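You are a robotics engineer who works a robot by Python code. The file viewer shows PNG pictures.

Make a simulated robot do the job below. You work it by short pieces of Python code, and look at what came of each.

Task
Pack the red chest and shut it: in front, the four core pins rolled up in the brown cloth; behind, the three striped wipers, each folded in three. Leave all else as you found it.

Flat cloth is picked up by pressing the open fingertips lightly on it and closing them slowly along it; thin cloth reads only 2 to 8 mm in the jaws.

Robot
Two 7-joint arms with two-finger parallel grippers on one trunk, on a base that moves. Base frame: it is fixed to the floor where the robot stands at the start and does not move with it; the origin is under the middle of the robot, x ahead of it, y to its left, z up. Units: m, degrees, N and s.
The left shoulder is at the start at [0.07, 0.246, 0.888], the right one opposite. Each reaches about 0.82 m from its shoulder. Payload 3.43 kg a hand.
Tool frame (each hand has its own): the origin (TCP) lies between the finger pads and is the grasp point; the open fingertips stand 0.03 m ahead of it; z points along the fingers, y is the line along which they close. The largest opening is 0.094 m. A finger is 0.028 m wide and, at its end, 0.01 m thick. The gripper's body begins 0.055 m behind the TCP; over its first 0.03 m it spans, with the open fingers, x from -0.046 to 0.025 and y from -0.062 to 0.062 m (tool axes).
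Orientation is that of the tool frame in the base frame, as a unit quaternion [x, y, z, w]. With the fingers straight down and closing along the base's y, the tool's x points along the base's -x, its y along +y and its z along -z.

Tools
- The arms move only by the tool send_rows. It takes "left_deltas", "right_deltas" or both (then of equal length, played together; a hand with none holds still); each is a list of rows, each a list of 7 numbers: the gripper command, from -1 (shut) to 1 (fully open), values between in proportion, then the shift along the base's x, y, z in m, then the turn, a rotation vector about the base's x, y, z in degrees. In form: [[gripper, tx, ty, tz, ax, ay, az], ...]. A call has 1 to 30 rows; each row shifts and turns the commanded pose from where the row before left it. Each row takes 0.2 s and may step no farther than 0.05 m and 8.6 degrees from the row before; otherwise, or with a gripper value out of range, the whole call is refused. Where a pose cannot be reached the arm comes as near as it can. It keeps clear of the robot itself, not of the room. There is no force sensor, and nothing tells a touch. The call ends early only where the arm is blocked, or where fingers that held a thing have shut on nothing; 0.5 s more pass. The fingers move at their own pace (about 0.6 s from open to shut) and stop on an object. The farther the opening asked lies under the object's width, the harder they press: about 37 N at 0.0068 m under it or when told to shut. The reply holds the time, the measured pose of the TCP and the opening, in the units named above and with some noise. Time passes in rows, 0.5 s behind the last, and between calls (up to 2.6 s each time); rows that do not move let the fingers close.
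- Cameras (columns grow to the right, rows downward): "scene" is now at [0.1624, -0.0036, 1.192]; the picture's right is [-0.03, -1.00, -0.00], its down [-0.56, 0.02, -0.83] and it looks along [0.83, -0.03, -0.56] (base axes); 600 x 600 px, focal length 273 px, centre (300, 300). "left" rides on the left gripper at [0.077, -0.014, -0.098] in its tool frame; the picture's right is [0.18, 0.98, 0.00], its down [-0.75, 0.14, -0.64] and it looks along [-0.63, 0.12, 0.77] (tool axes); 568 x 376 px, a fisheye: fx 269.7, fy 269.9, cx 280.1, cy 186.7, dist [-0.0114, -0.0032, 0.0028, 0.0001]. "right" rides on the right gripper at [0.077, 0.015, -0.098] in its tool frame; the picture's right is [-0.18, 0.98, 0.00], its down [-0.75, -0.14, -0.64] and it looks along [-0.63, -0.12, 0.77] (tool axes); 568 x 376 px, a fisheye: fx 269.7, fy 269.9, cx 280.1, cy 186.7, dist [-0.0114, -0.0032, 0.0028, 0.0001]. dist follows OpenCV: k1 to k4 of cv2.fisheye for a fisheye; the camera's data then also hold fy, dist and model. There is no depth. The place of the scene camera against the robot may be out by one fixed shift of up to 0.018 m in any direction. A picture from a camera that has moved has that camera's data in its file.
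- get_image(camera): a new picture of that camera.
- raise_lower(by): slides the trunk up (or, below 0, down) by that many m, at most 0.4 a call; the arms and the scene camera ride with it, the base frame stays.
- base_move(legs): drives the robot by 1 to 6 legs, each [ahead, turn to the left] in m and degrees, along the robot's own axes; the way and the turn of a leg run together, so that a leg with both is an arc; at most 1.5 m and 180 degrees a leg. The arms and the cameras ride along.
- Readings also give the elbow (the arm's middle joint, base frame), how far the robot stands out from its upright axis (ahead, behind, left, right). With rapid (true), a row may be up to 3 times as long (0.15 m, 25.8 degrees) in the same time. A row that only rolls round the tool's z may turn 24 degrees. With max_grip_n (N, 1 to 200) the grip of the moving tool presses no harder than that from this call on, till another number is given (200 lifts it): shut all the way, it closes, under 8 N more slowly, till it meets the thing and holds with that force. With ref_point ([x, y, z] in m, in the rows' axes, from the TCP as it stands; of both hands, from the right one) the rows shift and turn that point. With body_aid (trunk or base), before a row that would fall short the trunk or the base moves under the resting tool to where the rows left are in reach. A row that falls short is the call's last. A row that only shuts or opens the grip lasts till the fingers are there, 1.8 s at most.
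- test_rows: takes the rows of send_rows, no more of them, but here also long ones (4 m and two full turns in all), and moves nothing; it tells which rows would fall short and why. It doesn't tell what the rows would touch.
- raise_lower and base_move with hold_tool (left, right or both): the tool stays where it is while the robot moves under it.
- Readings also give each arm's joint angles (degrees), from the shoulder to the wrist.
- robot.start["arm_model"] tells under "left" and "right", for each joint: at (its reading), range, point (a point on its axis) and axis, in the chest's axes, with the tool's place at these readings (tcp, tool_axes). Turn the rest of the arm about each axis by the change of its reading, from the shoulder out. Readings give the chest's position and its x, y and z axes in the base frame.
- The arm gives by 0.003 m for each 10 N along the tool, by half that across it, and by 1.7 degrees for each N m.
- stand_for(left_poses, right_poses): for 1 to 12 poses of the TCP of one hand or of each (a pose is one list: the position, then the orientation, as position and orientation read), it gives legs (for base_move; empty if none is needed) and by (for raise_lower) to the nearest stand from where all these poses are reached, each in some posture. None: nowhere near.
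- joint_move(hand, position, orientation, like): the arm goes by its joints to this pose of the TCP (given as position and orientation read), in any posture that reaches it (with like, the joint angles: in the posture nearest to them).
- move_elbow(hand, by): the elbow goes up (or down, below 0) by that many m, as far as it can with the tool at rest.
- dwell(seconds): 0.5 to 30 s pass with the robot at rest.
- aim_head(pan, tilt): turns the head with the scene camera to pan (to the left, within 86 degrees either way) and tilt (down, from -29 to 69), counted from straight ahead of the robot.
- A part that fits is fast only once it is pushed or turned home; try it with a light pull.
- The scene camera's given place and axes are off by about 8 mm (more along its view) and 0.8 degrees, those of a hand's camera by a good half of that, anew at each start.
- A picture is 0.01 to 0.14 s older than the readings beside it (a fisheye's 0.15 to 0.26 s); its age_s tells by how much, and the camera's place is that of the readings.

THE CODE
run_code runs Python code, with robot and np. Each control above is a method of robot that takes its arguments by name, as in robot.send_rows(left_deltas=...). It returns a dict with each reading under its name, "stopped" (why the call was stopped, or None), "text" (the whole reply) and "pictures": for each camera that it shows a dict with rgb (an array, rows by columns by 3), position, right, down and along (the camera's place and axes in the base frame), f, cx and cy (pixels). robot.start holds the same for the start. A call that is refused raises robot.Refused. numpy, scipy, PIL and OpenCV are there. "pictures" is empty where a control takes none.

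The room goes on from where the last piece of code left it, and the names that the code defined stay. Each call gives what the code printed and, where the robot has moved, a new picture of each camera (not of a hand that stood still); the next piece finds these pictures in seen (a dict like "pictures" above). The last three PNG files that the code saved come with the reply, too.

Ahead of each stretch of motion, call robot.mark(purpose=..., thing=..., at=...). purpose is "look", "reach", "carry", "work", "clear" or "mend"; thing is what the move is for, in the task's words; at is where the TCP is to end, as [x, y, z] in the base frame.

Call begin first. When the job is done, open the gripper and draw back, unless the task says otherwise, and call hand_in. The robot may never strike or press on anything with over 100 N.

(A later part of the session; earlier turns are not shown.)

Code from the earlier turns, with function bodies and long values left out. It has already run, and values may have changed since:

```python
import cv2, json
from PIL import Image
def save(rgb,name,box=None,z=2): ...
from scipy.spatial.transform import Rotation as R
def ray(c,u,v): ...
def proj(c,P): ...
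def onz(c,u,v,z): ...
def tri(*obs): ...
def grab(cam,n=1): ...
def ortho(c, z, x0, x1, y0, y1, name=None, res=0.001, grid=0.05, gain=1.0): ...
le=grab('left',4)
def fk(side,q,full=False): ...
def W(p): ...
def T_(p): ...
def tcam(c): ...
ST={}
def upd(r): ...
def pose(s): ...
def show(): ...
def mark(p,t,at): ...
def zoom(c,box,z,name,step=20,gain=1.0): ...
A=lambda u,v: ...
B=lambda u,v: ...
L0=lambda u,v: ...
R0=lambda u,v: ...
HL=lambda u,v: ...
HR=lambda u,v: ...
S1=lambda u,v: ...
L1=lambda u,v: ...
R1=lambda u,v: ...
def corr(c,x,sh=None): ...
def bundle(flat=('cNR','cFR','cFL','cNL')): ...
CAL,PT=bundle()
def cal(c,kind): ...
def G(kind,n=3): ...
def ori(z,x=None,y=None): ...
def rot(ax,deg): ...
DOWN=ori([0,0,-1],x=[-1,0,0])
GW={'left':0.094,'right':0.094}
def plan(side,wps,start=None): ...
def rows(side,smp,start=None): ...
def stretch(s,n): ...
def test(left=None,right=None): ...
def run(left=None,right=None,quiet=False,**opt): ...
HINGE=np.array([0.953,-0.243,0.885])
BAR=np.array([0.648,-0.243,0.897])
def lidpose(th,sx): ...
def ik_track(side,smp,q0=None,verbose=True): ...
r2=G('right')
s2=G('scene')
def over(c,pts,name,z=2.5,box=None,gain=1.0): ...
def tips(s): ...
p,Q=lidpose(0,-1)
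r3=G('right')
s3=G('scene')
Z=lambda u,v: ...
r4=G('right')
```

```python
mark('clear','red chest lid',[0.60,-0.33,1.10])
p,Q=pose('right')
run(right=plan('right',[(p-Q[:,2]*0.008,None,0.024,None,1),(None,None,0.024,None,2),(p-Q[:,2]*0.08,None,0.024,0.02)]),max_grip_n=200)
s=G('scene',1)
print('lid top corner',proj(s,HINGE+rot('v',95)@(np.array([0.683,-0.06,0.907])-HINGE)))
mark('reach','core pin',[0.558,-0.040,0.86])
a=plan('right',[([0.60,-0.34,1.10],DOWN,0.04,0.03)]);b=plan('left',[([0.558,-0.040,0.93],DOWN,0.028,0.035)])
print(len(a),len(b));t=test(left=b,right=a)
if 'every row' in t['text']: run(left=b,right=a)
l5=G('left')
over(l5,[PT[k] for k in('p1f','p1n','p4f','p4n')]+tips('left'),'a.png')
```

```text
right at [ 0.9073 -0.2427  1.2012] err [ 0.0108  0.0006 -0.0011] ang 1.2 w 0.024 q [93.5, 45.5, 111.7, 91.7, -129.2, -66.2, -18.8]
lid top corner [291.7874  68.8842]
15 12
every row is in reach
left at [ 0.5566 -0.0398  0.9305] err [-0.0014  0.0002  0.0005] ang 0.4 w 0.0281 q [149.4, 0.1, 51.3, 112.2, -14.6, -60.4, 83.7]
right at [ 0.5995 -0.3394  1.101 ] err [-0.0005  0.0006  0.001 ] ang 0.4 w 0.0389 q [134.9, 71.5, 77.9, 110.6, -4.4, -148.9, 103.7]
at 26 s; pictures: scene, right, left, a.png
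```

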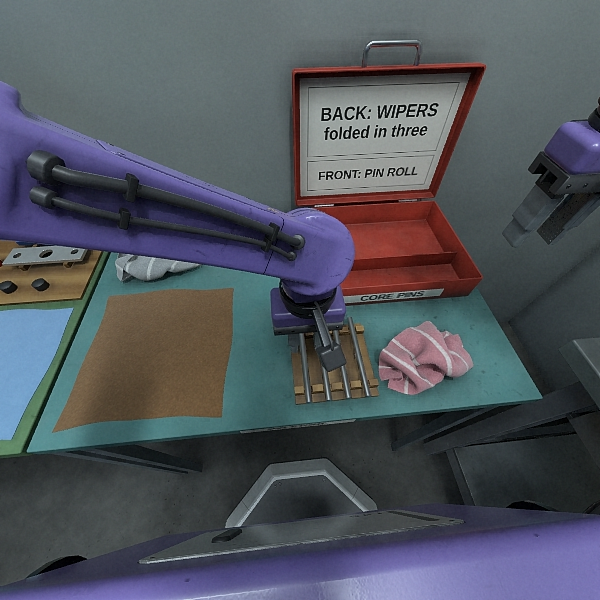

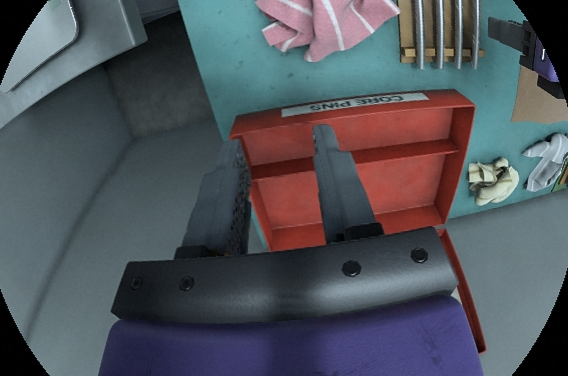

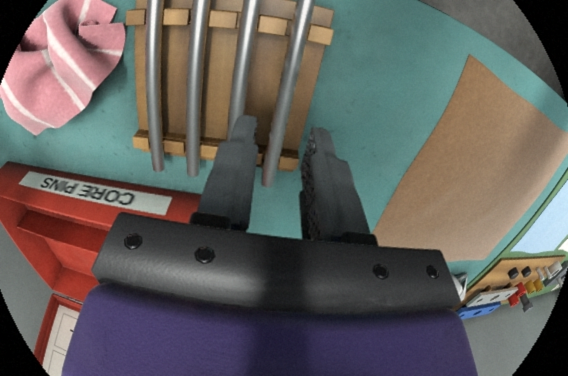

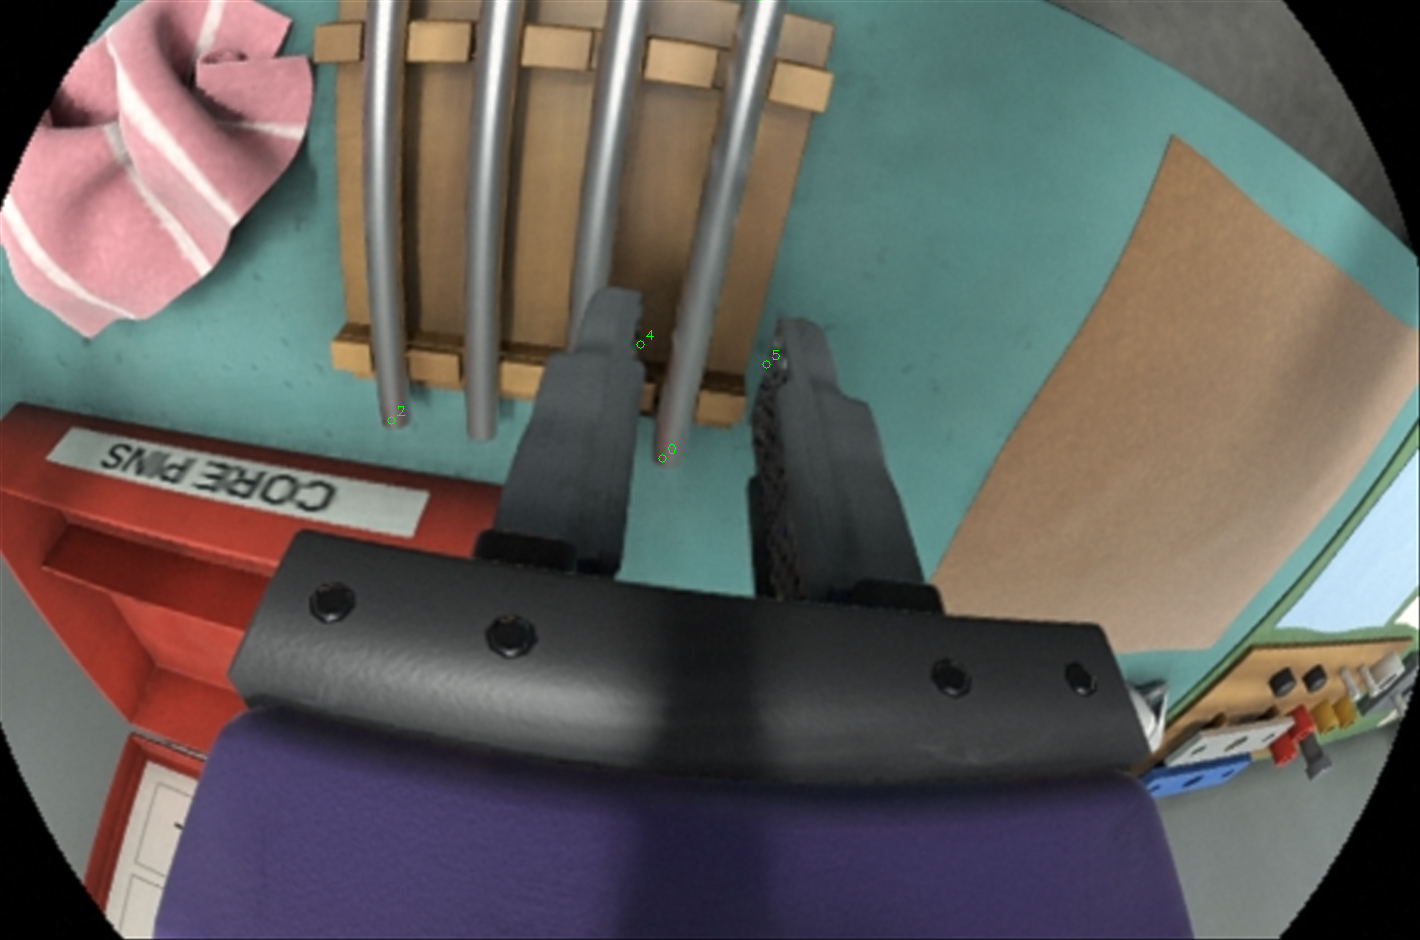

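```python
CMD={s:pose(s) for s in('left','right')}
def sync(*ss):
    for s in ss or('left','right'): CMD[s]=pose(s)
_plan,_rows=plan,rows
def plan(side,wps,start=None): return _plan(side,wps,start if start is not None else (*CMD[side],GW[side]))
def rows(side,smp,start=None): return _rows(side,smp,start if start is not None else CMD[side])
def run(left=None,right=None,quiet=False,**opt):
    n=max(len(x) for x in(left,right) if x);kw={};sm={}
    for s,x in(('left',left),('right',right)):
        if x: sm[s]=stretch(x,n);kw[s]=rows(s,sm[s])
    k=int(np.ceil(n/30));m=int(np.ceil(n/k))
    for i in range(0,n,m):
        r=upd(robot.send_rows(**{s+'_deltas':v[i:i+m] for s,v in kw.items()},**opt))
        for s in kw: e=sm[s][i:i+m][-1];GW[s]=e[2];CMD[s]=e[:2]
        if r['stopped']: print('STOPPED',r['stopped']);print(r['text']);sync(*kw);break
    for s in kw:
        if not quiet:
            p,Q=pose(s);x=sm[s];print(s,'at',p,'err',p-x[-1][0],'ang %.1f'%np.degrees(R.from_matrix(Q@x[-1][1].T).magnitude()),'w',ST[s+'_gripper_width'],'q',np.round(ST[s+'_joint angles']))
    return r
r5=G('right')
ims=[ortho(c,0.838,0.46,0.66,-0.17,0.0,None,res=0.00033,grid=0.02) for c in(l5,r5,cal(le,'left'))]
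Image.fromarray(np.hstack(ims)).save('a.png')
```

```text
at 26 s; pictures: a.png
```

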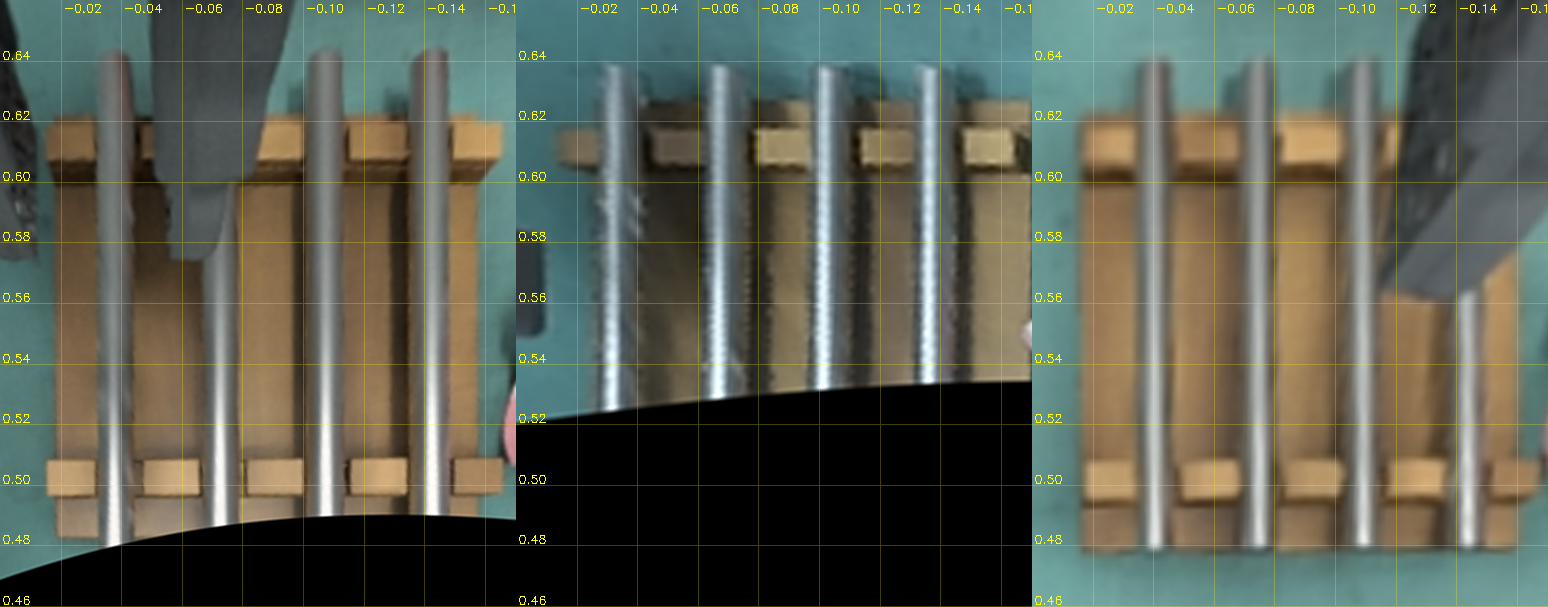

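```python
show()
PINV=[-0.038,-0.0725,-0.107,-0.1415];PU=0.560
mark('reach','core pin',[PU,PINV[0],0.864])
run(left=plan('left',[([PU,PINV[0],0.885],DOWN,0.028,0.025),([PU,PINV[0],0.864],None,None,0.012),(None,None,0,None,1),(None,None,0,None,2)]),max_grip_n=25)
if 0.008<ST['left_gripper_width']<0.015:
    mark('carry','core pin',[0.617,0.222,0.852])
    run(left=plan('left',[([PU,PINV[0],0.885],None,0,0.012),([PU+0.005,0.0,0.91],None,0,0.03),([0.612,0.185,0.90],None,0,0.04),([0.617,0.222,0.875],None,0,0.025),([0.617,0.222,0.858],None,0,0.009)]))
l6=G('left');r6=G('right');s6=G('scene')
zoom(l6,(100,0,470,260),3.5,'a.png')
zoom(s6,(40,240,300,460),4,'b.png',gain=1.3)
```

```text
left [ 0.5566 -0.0398  0.9305] z [ 0.01 -0.   -1.  ] y [-0.  1. -0.] w 0.0281 q [149.4, 0.1, 51.3, 112.2, -14.6, -60.4, 83.7]
right [ 0.5995 -0.3394  1.101 ] z [ 0.01 -0.   -1.  ] y [ 0.  1. -0.] w 0.0389 q [134.9, 71.5, 77.9, 110.6, -4.4, -148.9, 103.7]
t 26.4 stopped None base [0.2015, 0.0103, 7.2] chest [ 0.1996 -0.0127  1.0675]
left at [ 0.5602 -0.0386  0.8638] err [ 0.0002 -0.0006 -0.0002] ang 0.4 w 0.0112 q [143.  -5.  47. 112. -22. -50.  82.]
left at [0.6176 0.2221 0.8578] err [ 0.0006  0.0001 -0.0002] ang 0.4 w 0.0112 q [150.  32.  17. 124. -40. -54.  58.]
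at 32 s; pictures: scene, left, a.png, b.png
```

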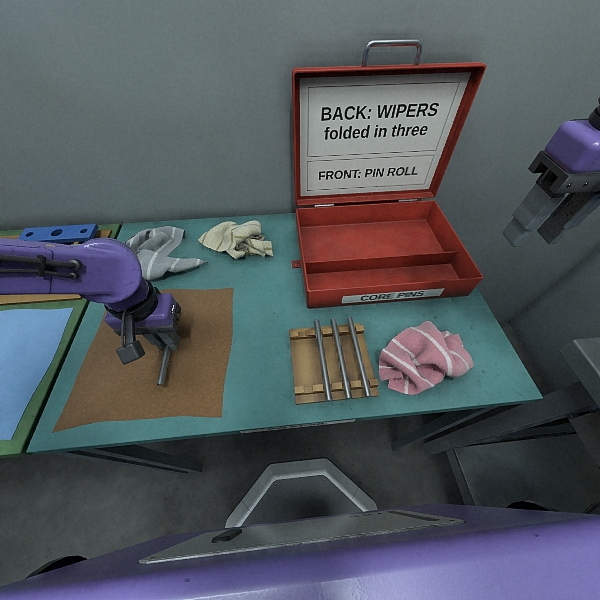

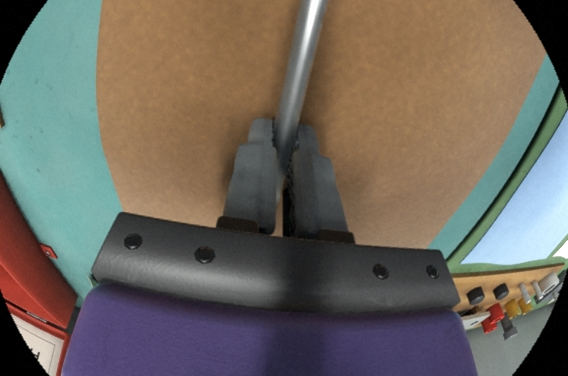

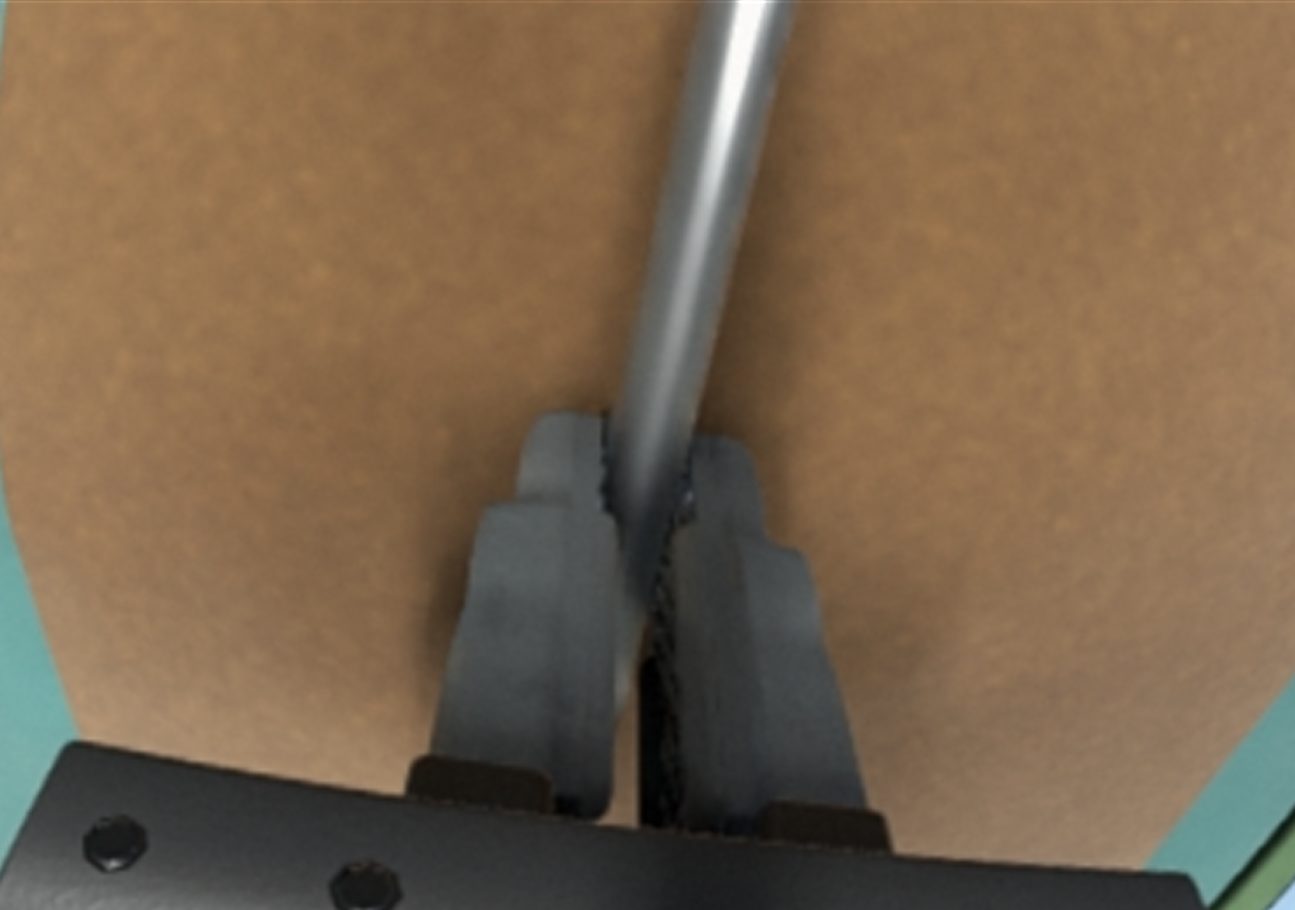

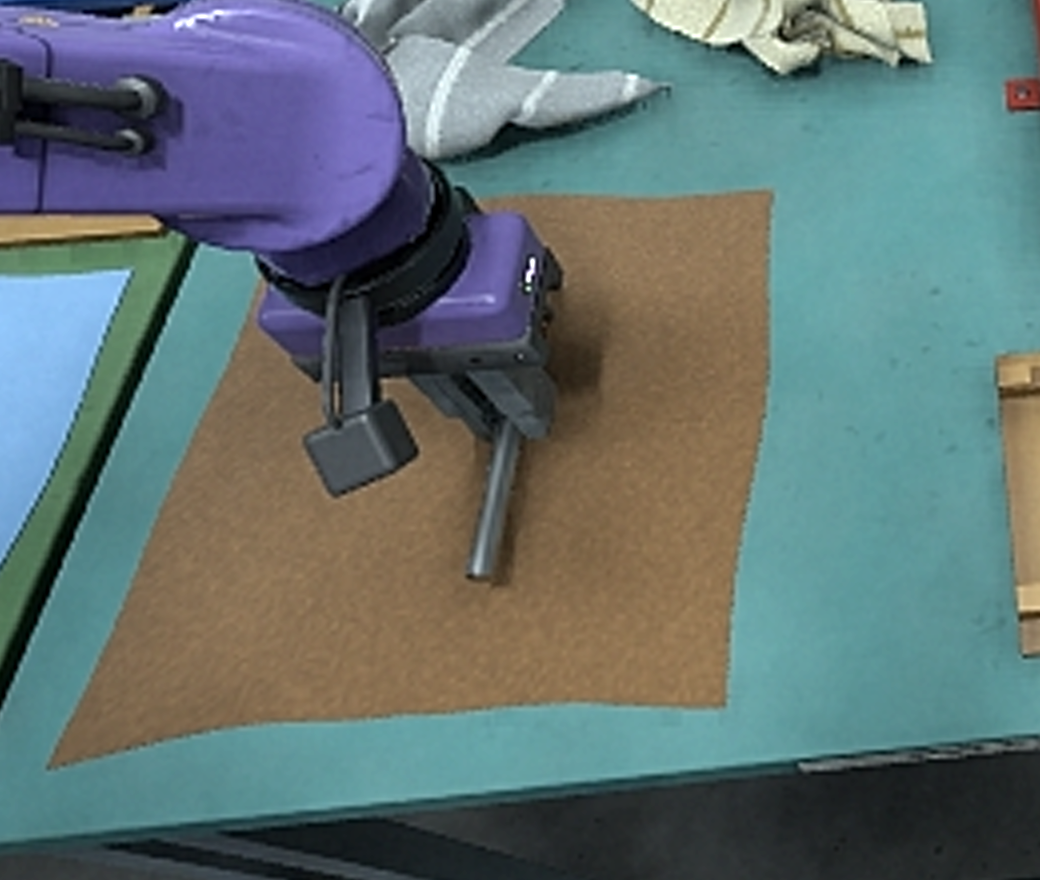

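```python
for z in(0.850,0.847,0.844):
    run(left=plan('left',[([0.617,0.222,z],None,0,0.005)]))
    if pose('left')[0][2]-z>0.001: break
```

```text
left at [0.6179 0.2219 0.851 ] err [ 0.0009 -0.0001  0.001 ] ang 0.4 w 0.0112 q [149.  32.  17. 124. -41. -53.  58.]
at 33 s; pictures: scene, left
```

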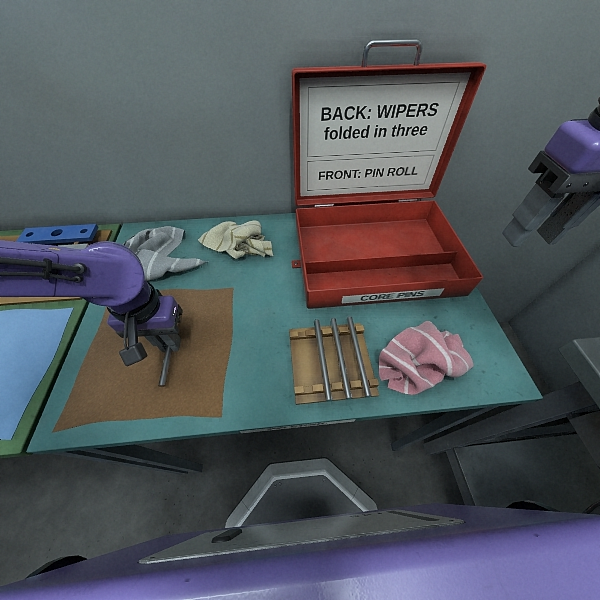

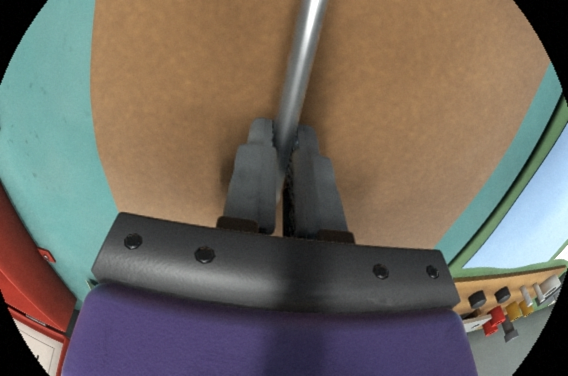

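```python
def fetch(i,vfrom,vto):
    mark('clear','core pin',[0.617,vfrom,0.885])
    run(left=plan('left',[(None,None,0.017,None,1),(None,None,0.017,None,1),([0.617,vfrom,0.862],None,0.017,0.012)]),quiet=True)
    mark('reach','core pin',[PU,PINV[i],0.864])
    run(left=plan('left',[([0.615,vfrom-0.005,0.89],None,0.022,0.03),([0.608,vfrom-0.04,0.905],None,0.028,0.04),([PU+0.004,PINV[i]+0.03,0.91],None,0.028,0.042),([PU,PINV[i],0.90],None,0.028,0.02),([PU,PINV[i],0.864],None,None,0.012),(None,None,0,None,1),(None,None,0,None,1)]),max_grip_n=25)
    if not 0.008<ST['left_gripper_width']<0.015: print('no pin');return
    mark('carry','core pin',[0.617,vto,0.851])
    run(left=plan('left',[([PU,PINV[i],0.885],None,0,0.012),([PU+0.005,PINV[i]+0.035,0.91],None,0,0.03),([0.612,vto-0.035,0.90],None,0,0.042),([0.617,vto-0.003,0.878],None,0,0.025)]))
fetch(1,0.222,0.198)
l7=G('left');s7=G('scene')
ortho(l7,0.826,0.50,0.72,0.10,0.32,'a.png',res=0.0003,grid=0.02)
ortho(s7,0.820,0.44,0.80,0.05,0.45,'b.png',res=0.0005,grid=0.02,gain=1.3)
```

```text
left at [ 0.5605 -0.0721  0.8638] err [ 0.0005  0.0004 -0.0002] ang 0.5 w 0.0114 q [141. -10.  49. 106. -19. -52.  84.]
left at [0.6175 0.1957 0.8776] err [ 0.0005  0.0007 -0.0004] ang 0.5 w 0.0112 q [151.  29.  21. 123. -36. -56.  60.]
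at 42 s; pictures: scene, left, a.png, b.png
```

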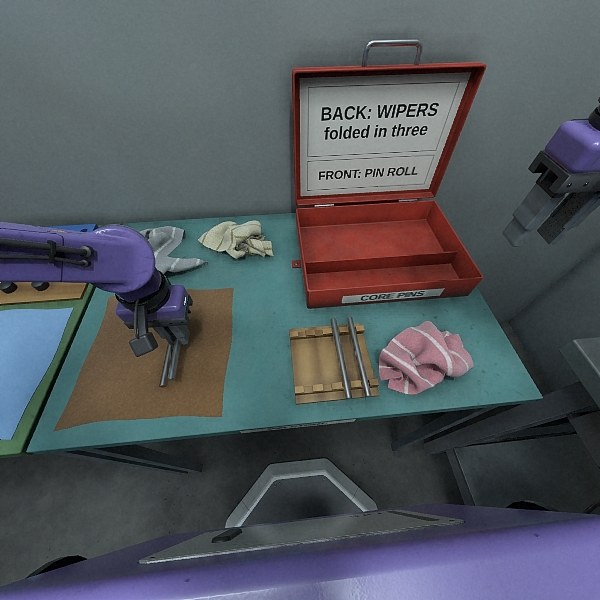

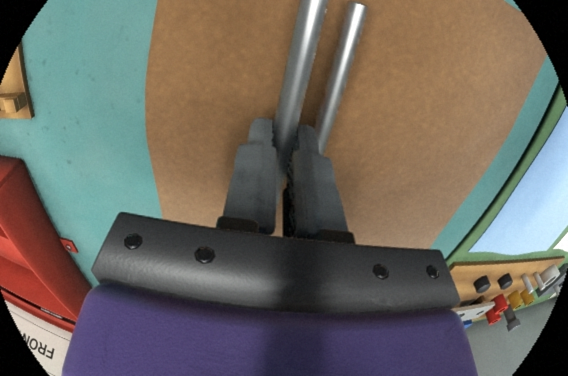

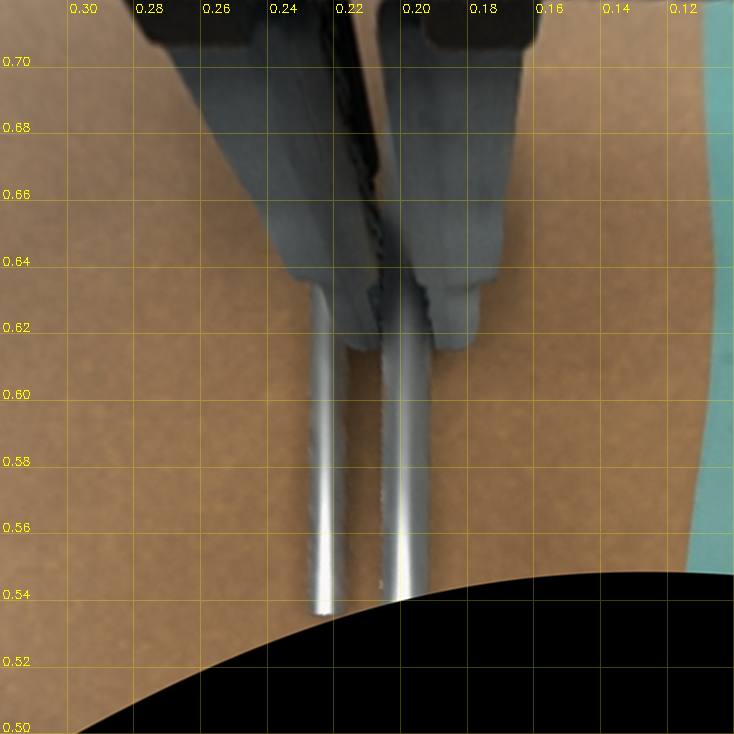

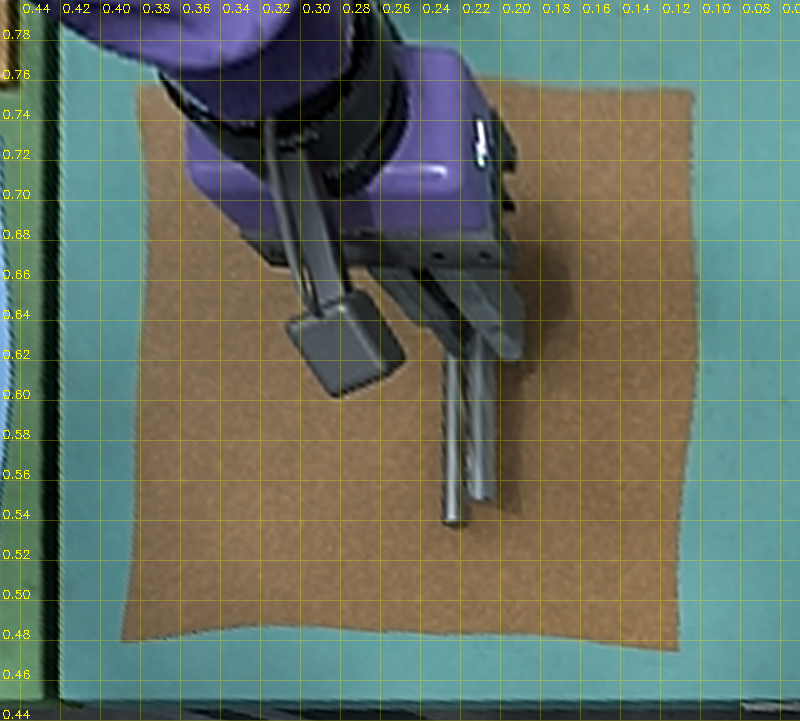

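```python
run(left=plan('left',[([0.617,0.197,0.858],None,0,0.012),([0.617,0.197,0.8508],None,0,0.004)]))
fetch(2,0.197,0.172)
run(left=plan('left',[([0.617,0.170,0.856],None,0,0.012),([0.617,0.172,0.853],None,0,0.004),([0.617,0.185,0.8525],None,0,0.003),([0.617,0.1855,0.8508],None,0,0.003)]))
l7=G('left')
ortho(l7,0.826,0.50,0.72,0.10,0.32,'a.png',res=0.0003,grid=0.02)
```

```text
left at [0.6181 0.1972 0.8511] err [0.0011 0.0002 0.0003] ang 0.5 w 0.0112 q [147.  28.  20. 123. -40. -51.  60.]
left at [ 0.5604 -0.1065  0.8634] err [ 0.0004  0.0005 -0.0006] ang 0.5 w 0.0114 q [140. -15.  50. 100. -16. -55.  85.]
left at [0.6176 0.1694 0.8771] err [ 0.0006  0.0004 -0.0009] ang 0.5 w 0.0112 q [149.  26.  25. 122. -34. -55.  63.]
left at [0.6175 0.1857 0.8511] err [0.0005 0.0002 0.0003] ang 0.5 w 0.0112 q [146.  26.  21. 123. -39. -51.  61.]
at 58 s; pictures: scene, left, a.png
```

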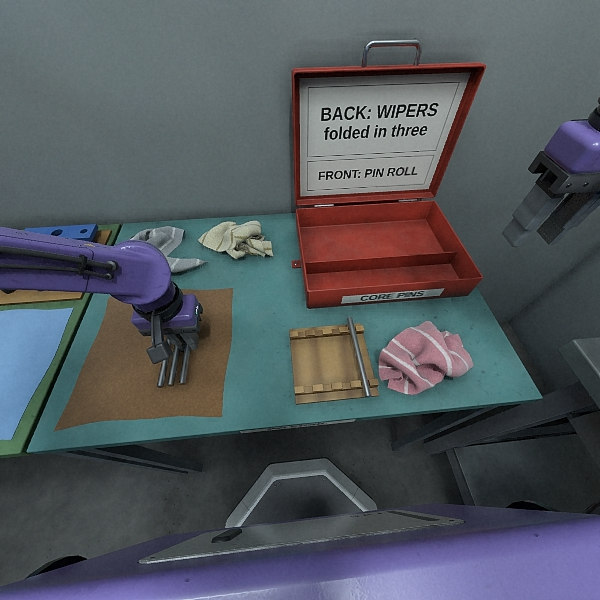

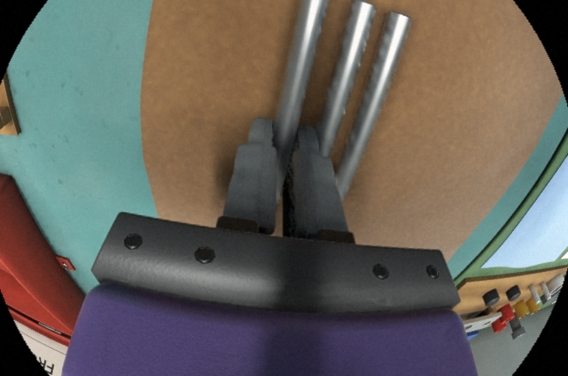

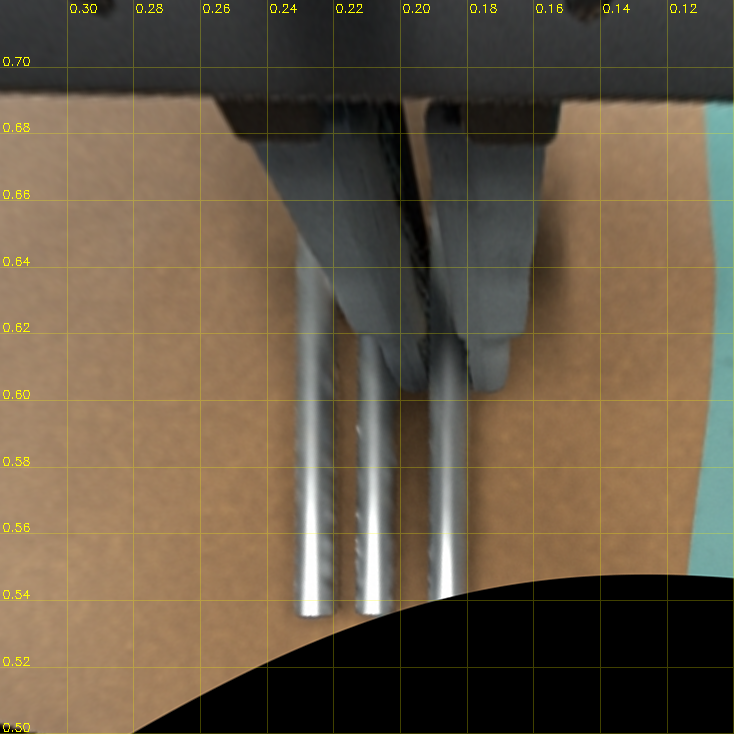

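```python
fetch(3,0.1855,0.160)
run(left=plan('left',[([0.617,0.158,0.856],None,0,0.012),([0.617,0.160,0.853],None,0,0.004),([0.617,0.177,0.8525],None,0,0.003),([0.617,0.1775,0.8508],None,0,0.003)]))
l7=G('left')
ortho(l7,0.826,0.50,0.72,0.08,0.32,'a.png',res=0.0003,grid=0.02)
```

```text
left at [ 0.561  -0.1406  0.8635] err [ 0.001   0.0009 -0.0005] ang 0.5 w 0.0114 q [132. -16.  56.  93. -22. -62.  94.]
left at [0.6173 0.1584 0.8766] err [ 0.0003  0.0014 -0.0014] ang 0.5 w 0.0112 q [143.  32.  32. 122. -40. -62.  72.]
left at [0.6176 0.178  0.8511] err [0.0006 0.0005 0.0003] ang 0.4 w 0.0112 q [141.  34.  28. 122. -46. -59.  71.]
at 74 s; pictures: scene, left, a.png
```

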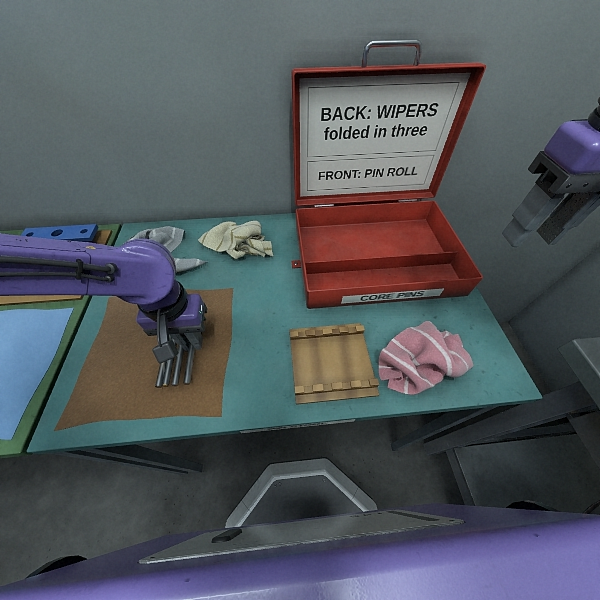

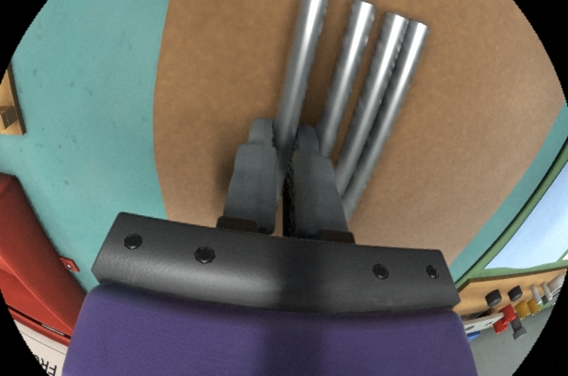

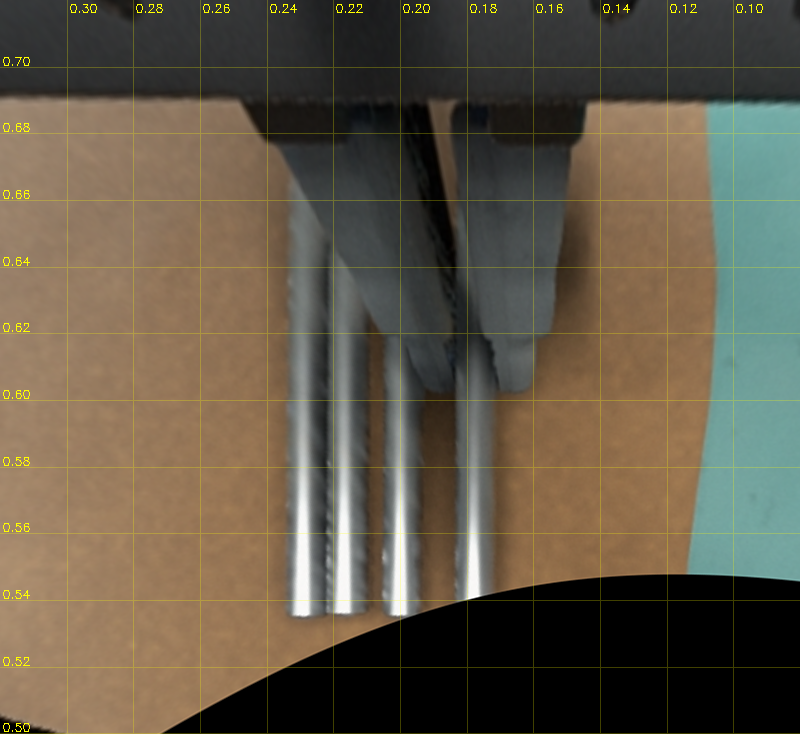

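```python
show()
mark('clear','core pin',[0.617,0.1775,0.88])
run(left=plan('left',[(None,None,0.017,None,1),(None,None,0.017,None,1),([0.617,0.1775,0.864],None,0.017,0.012)]),quiet=True)
FL=np.array([0.712,0.108+0.006+0.015]);FR=np.array([0.522,0.115+0.006+0.015])
mark('reach','brown cloth',[*FL,0.849])
b=plan('left',[([0.63,0.172,0.89],DOWN,0.03,0.025),([0.70,0.14,0.89],None,0.03,0.03),([*FL,0.872],None,0.03,0.012)])
a=plan('right',[([0.53,-0.05,0.98],DOWN,0.03,0.04),([0.522,0.11,0.905],None,0.03,0.035),([*FR,0.872],None,0.03,0.016)])
t=test(left=b,right=a)
if 'every row' in t['text']:
    run(left=b,right=a)
    l8=G('left');r8=G('right')
    ortho(l8,0.820,0.60,0.80,0.04,0.28,'a.png',res=0.0003,grid=0.02)
    ortho(r8,0.820,0.44,0.64,0.04,0.28,'b.png',res=0.0003,grid=0.02)
```

```text
left [0.6176 0.178  0.8511] z [-0.01  0.   -1.  ] y [0. 1. 0.] w 0.0112 q [141.0, 33.7, 28.5, 122.5, -46.0, -59.0, 71.0]
right [ 0.5996 -0.3397  1.1011] z [ 0.  0. -1.] y [0. 1. 0.] w 0.0389 q [134.9, 71.4, 77.8, 110.3, -4.2, -149.0, 103.7]
t 73.6 stopped None base [0.2015, 0.0104, 7.2] chest [ 0.1994 -0.0128  1.0674]
every row is in reach
left at [0.7122 0.1301 0.8709] err [ 0.0002  0.0011 -0.0011] ang 0.3 w 0.0303 q [130.  22.  37.  98. -33. -67.  65.]
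right at [0.5216 0.1355 0.8727] err [-0.0004 -0.0005  0.0007] ang 0.2 w 0.0299 q [106.  -8.  78.  94. -48. -90. 125.]
at 80 s; pictures: scene, right, left, a.png, b.png
```

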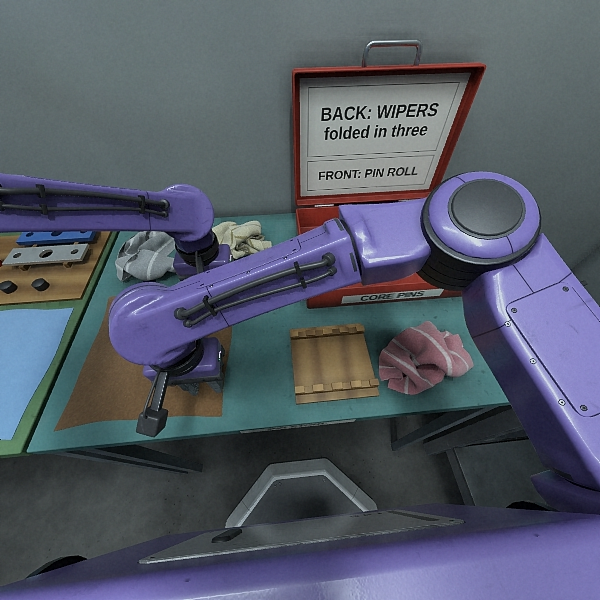

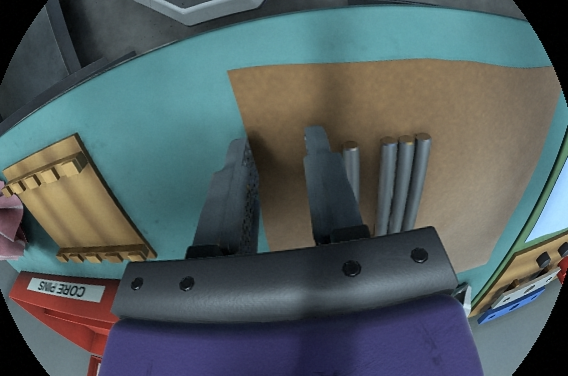

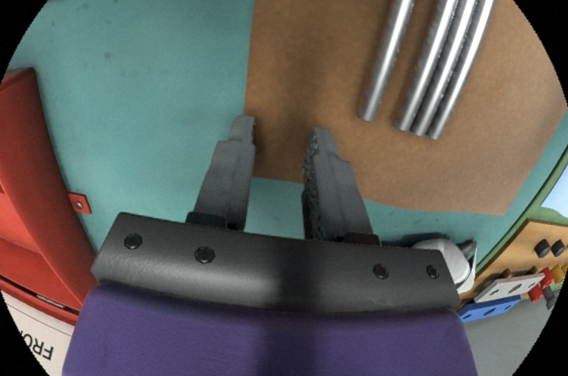

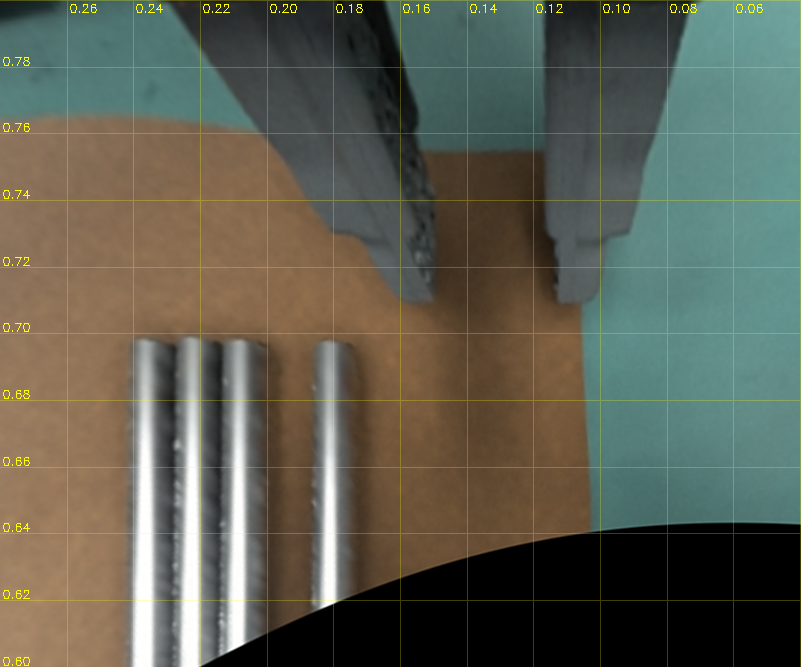

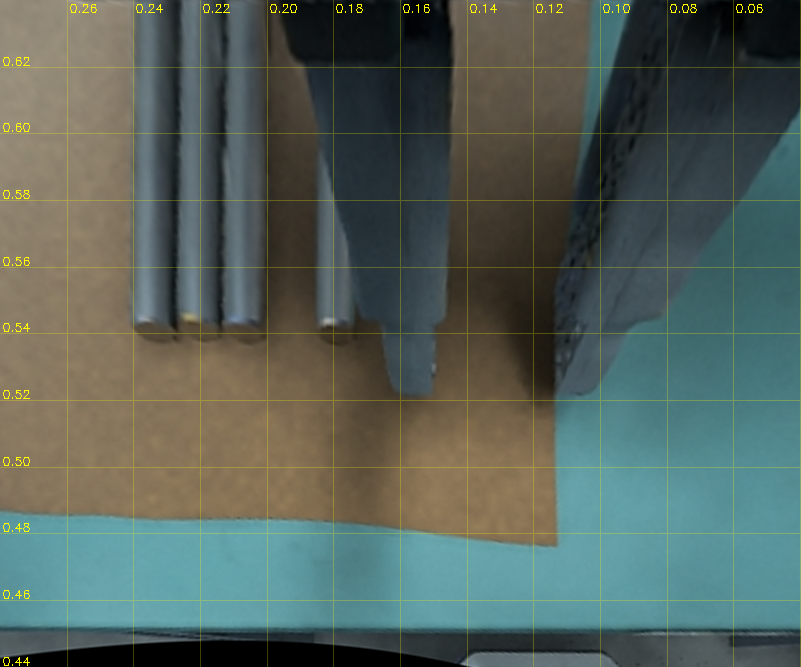

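```python
FL=np.array([0.712,0.127]);FR=np.array([0.522,0.134])
run(left=plan('left',[([*FL,0.855],None,None,0.009),([*FL,0.8475],None,None,0.004)]),right=plan('right',[([*FR,0.855],None,None,0.009),([*FR,0.8475],None,None,0.004)]))
```

```text
left at [0.7122 0.1284 0.851 ] err [0.0002 0.0014 0.0035] ang 0.2 w 0.0303 q [127.  22.  37.  98. -36. -65.  65.]
right at [0.521  0.1335 0.8514] err [-0.001  -0.0005  0.0039] ang 0.2 w 0.0299 q [103.  -8.  77.  95. -52. -88. 125.]
at 81 s; pictures: scene, right, left
```

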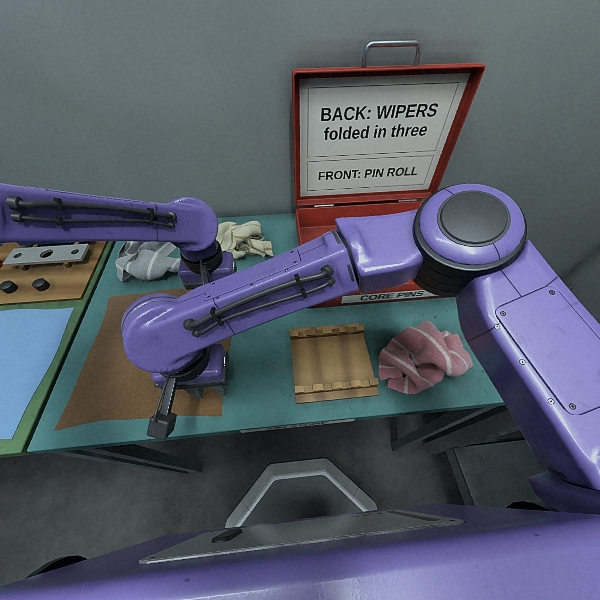

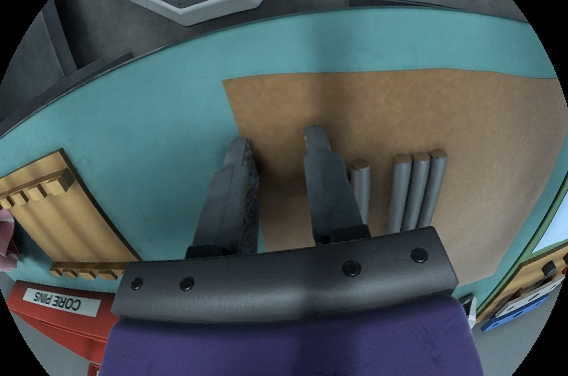

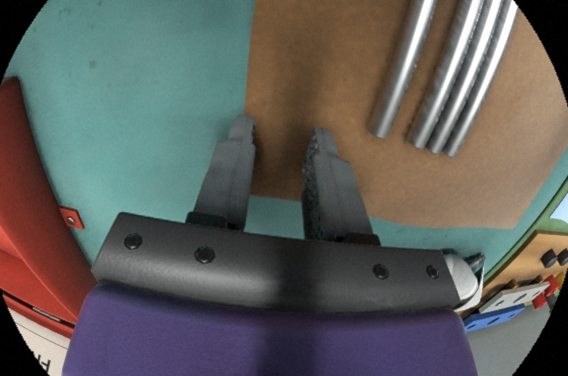

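```python
run(left=plan('left',[([*FL,0.849],None,None,None,1),([FL[0],FL[1]+0.009,0.849],None,0.012,None,5),([FL[0],FL[1]+0.013,0.849],None,0,None,2),(None,None,0,None,1)]),
    right=plan('right',[([*FR,0.849],None,None,None,1),([FR[0],FR[1]+0.009,0.849],None,0.012,None,5),([FR[0],FR[1]+0.013,0.849],None,0,None,2),(None,None,0,None,1)]),max_grip_n=25)
l8=G('left');r8=G('right')
zoom(l8,(160,0,440,240),4,'a.png',gain=1.2);zoom(r8,(160,20,440,260),4,'b.png',gain=1.2)
```

```text
left at [0.7118 0.1398 0.8511] err [-0.0002 -0.0002  0.0021] ang 0.5 w 0.0 q [128.  23.  36.  98. -36. -65.  64.]
right at [0.522  0.1457 0.8515] err [-0.     -0.0013  0.0025] ang 0.2 w 0.0058 q [103. -10.  77.  92. -51. -89. 125.]
at 83 s; pictures: scene, right, left, a.png, b.png
```

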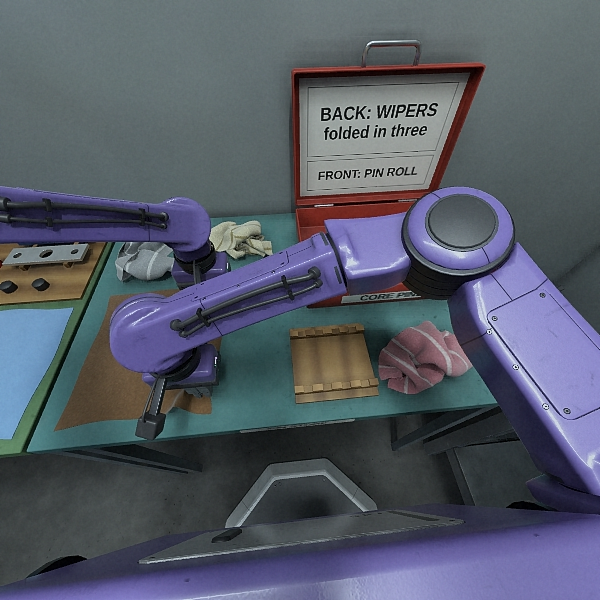

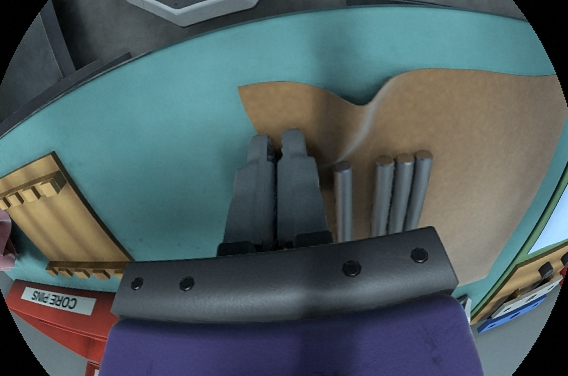

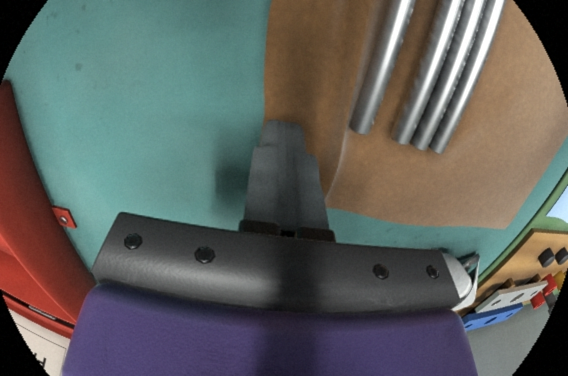

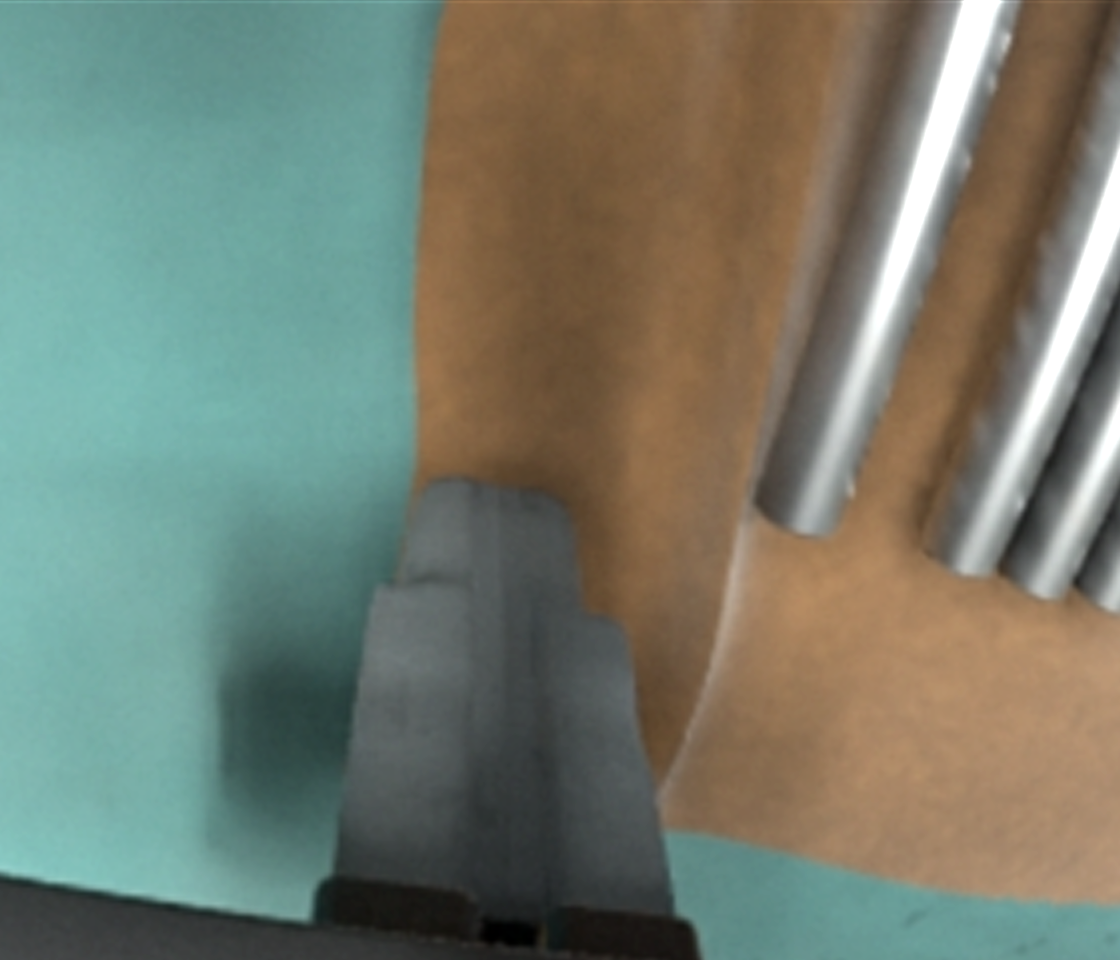

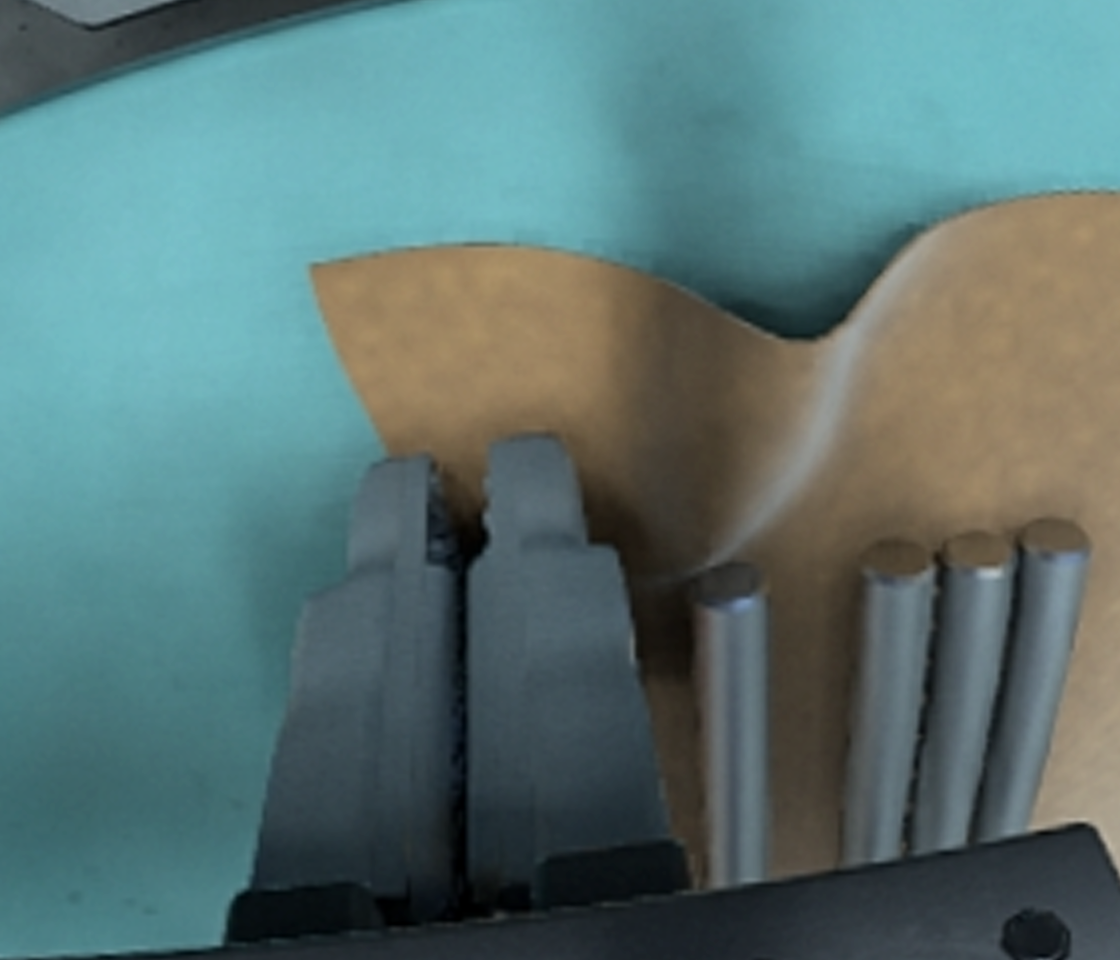

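```python
mark('mend','brown cloth',[0.72,0.14,0.866])
run(left=plan('left',[([0.712,0.140,0.860],None,0.0,None,1),([0.72,0.14,0.868],None,0.055,None,2)]),right=plan('right',[([0.522,0.147,0.863],None,0,None,3)]))
l8=G('left');r8=G('right')
ortho(l8,0.820,0.60,0.80,0.04,0.28,'a.png',res=0.0003,grid=0.02);zoom(r8,(160,20,440,260),4,'b.png',gain=1.2)
```

```text
left at [0.7199 0.1414 0.8674] err [-0.0001  0.0014 -0.0006] ang 0.5 w 0.0551 q [129.  23.  37.  97. -33. -68.  63.]
right at [0.5213 0.1467 0.8632] err [-0.0007 -0.0003  0.0002] ang 0.4 w 0.0056 q [104. -10.  78.  92. -49. -90. 125.]
at 84 s; pictures: scene, right, left, a.png, b.png
```

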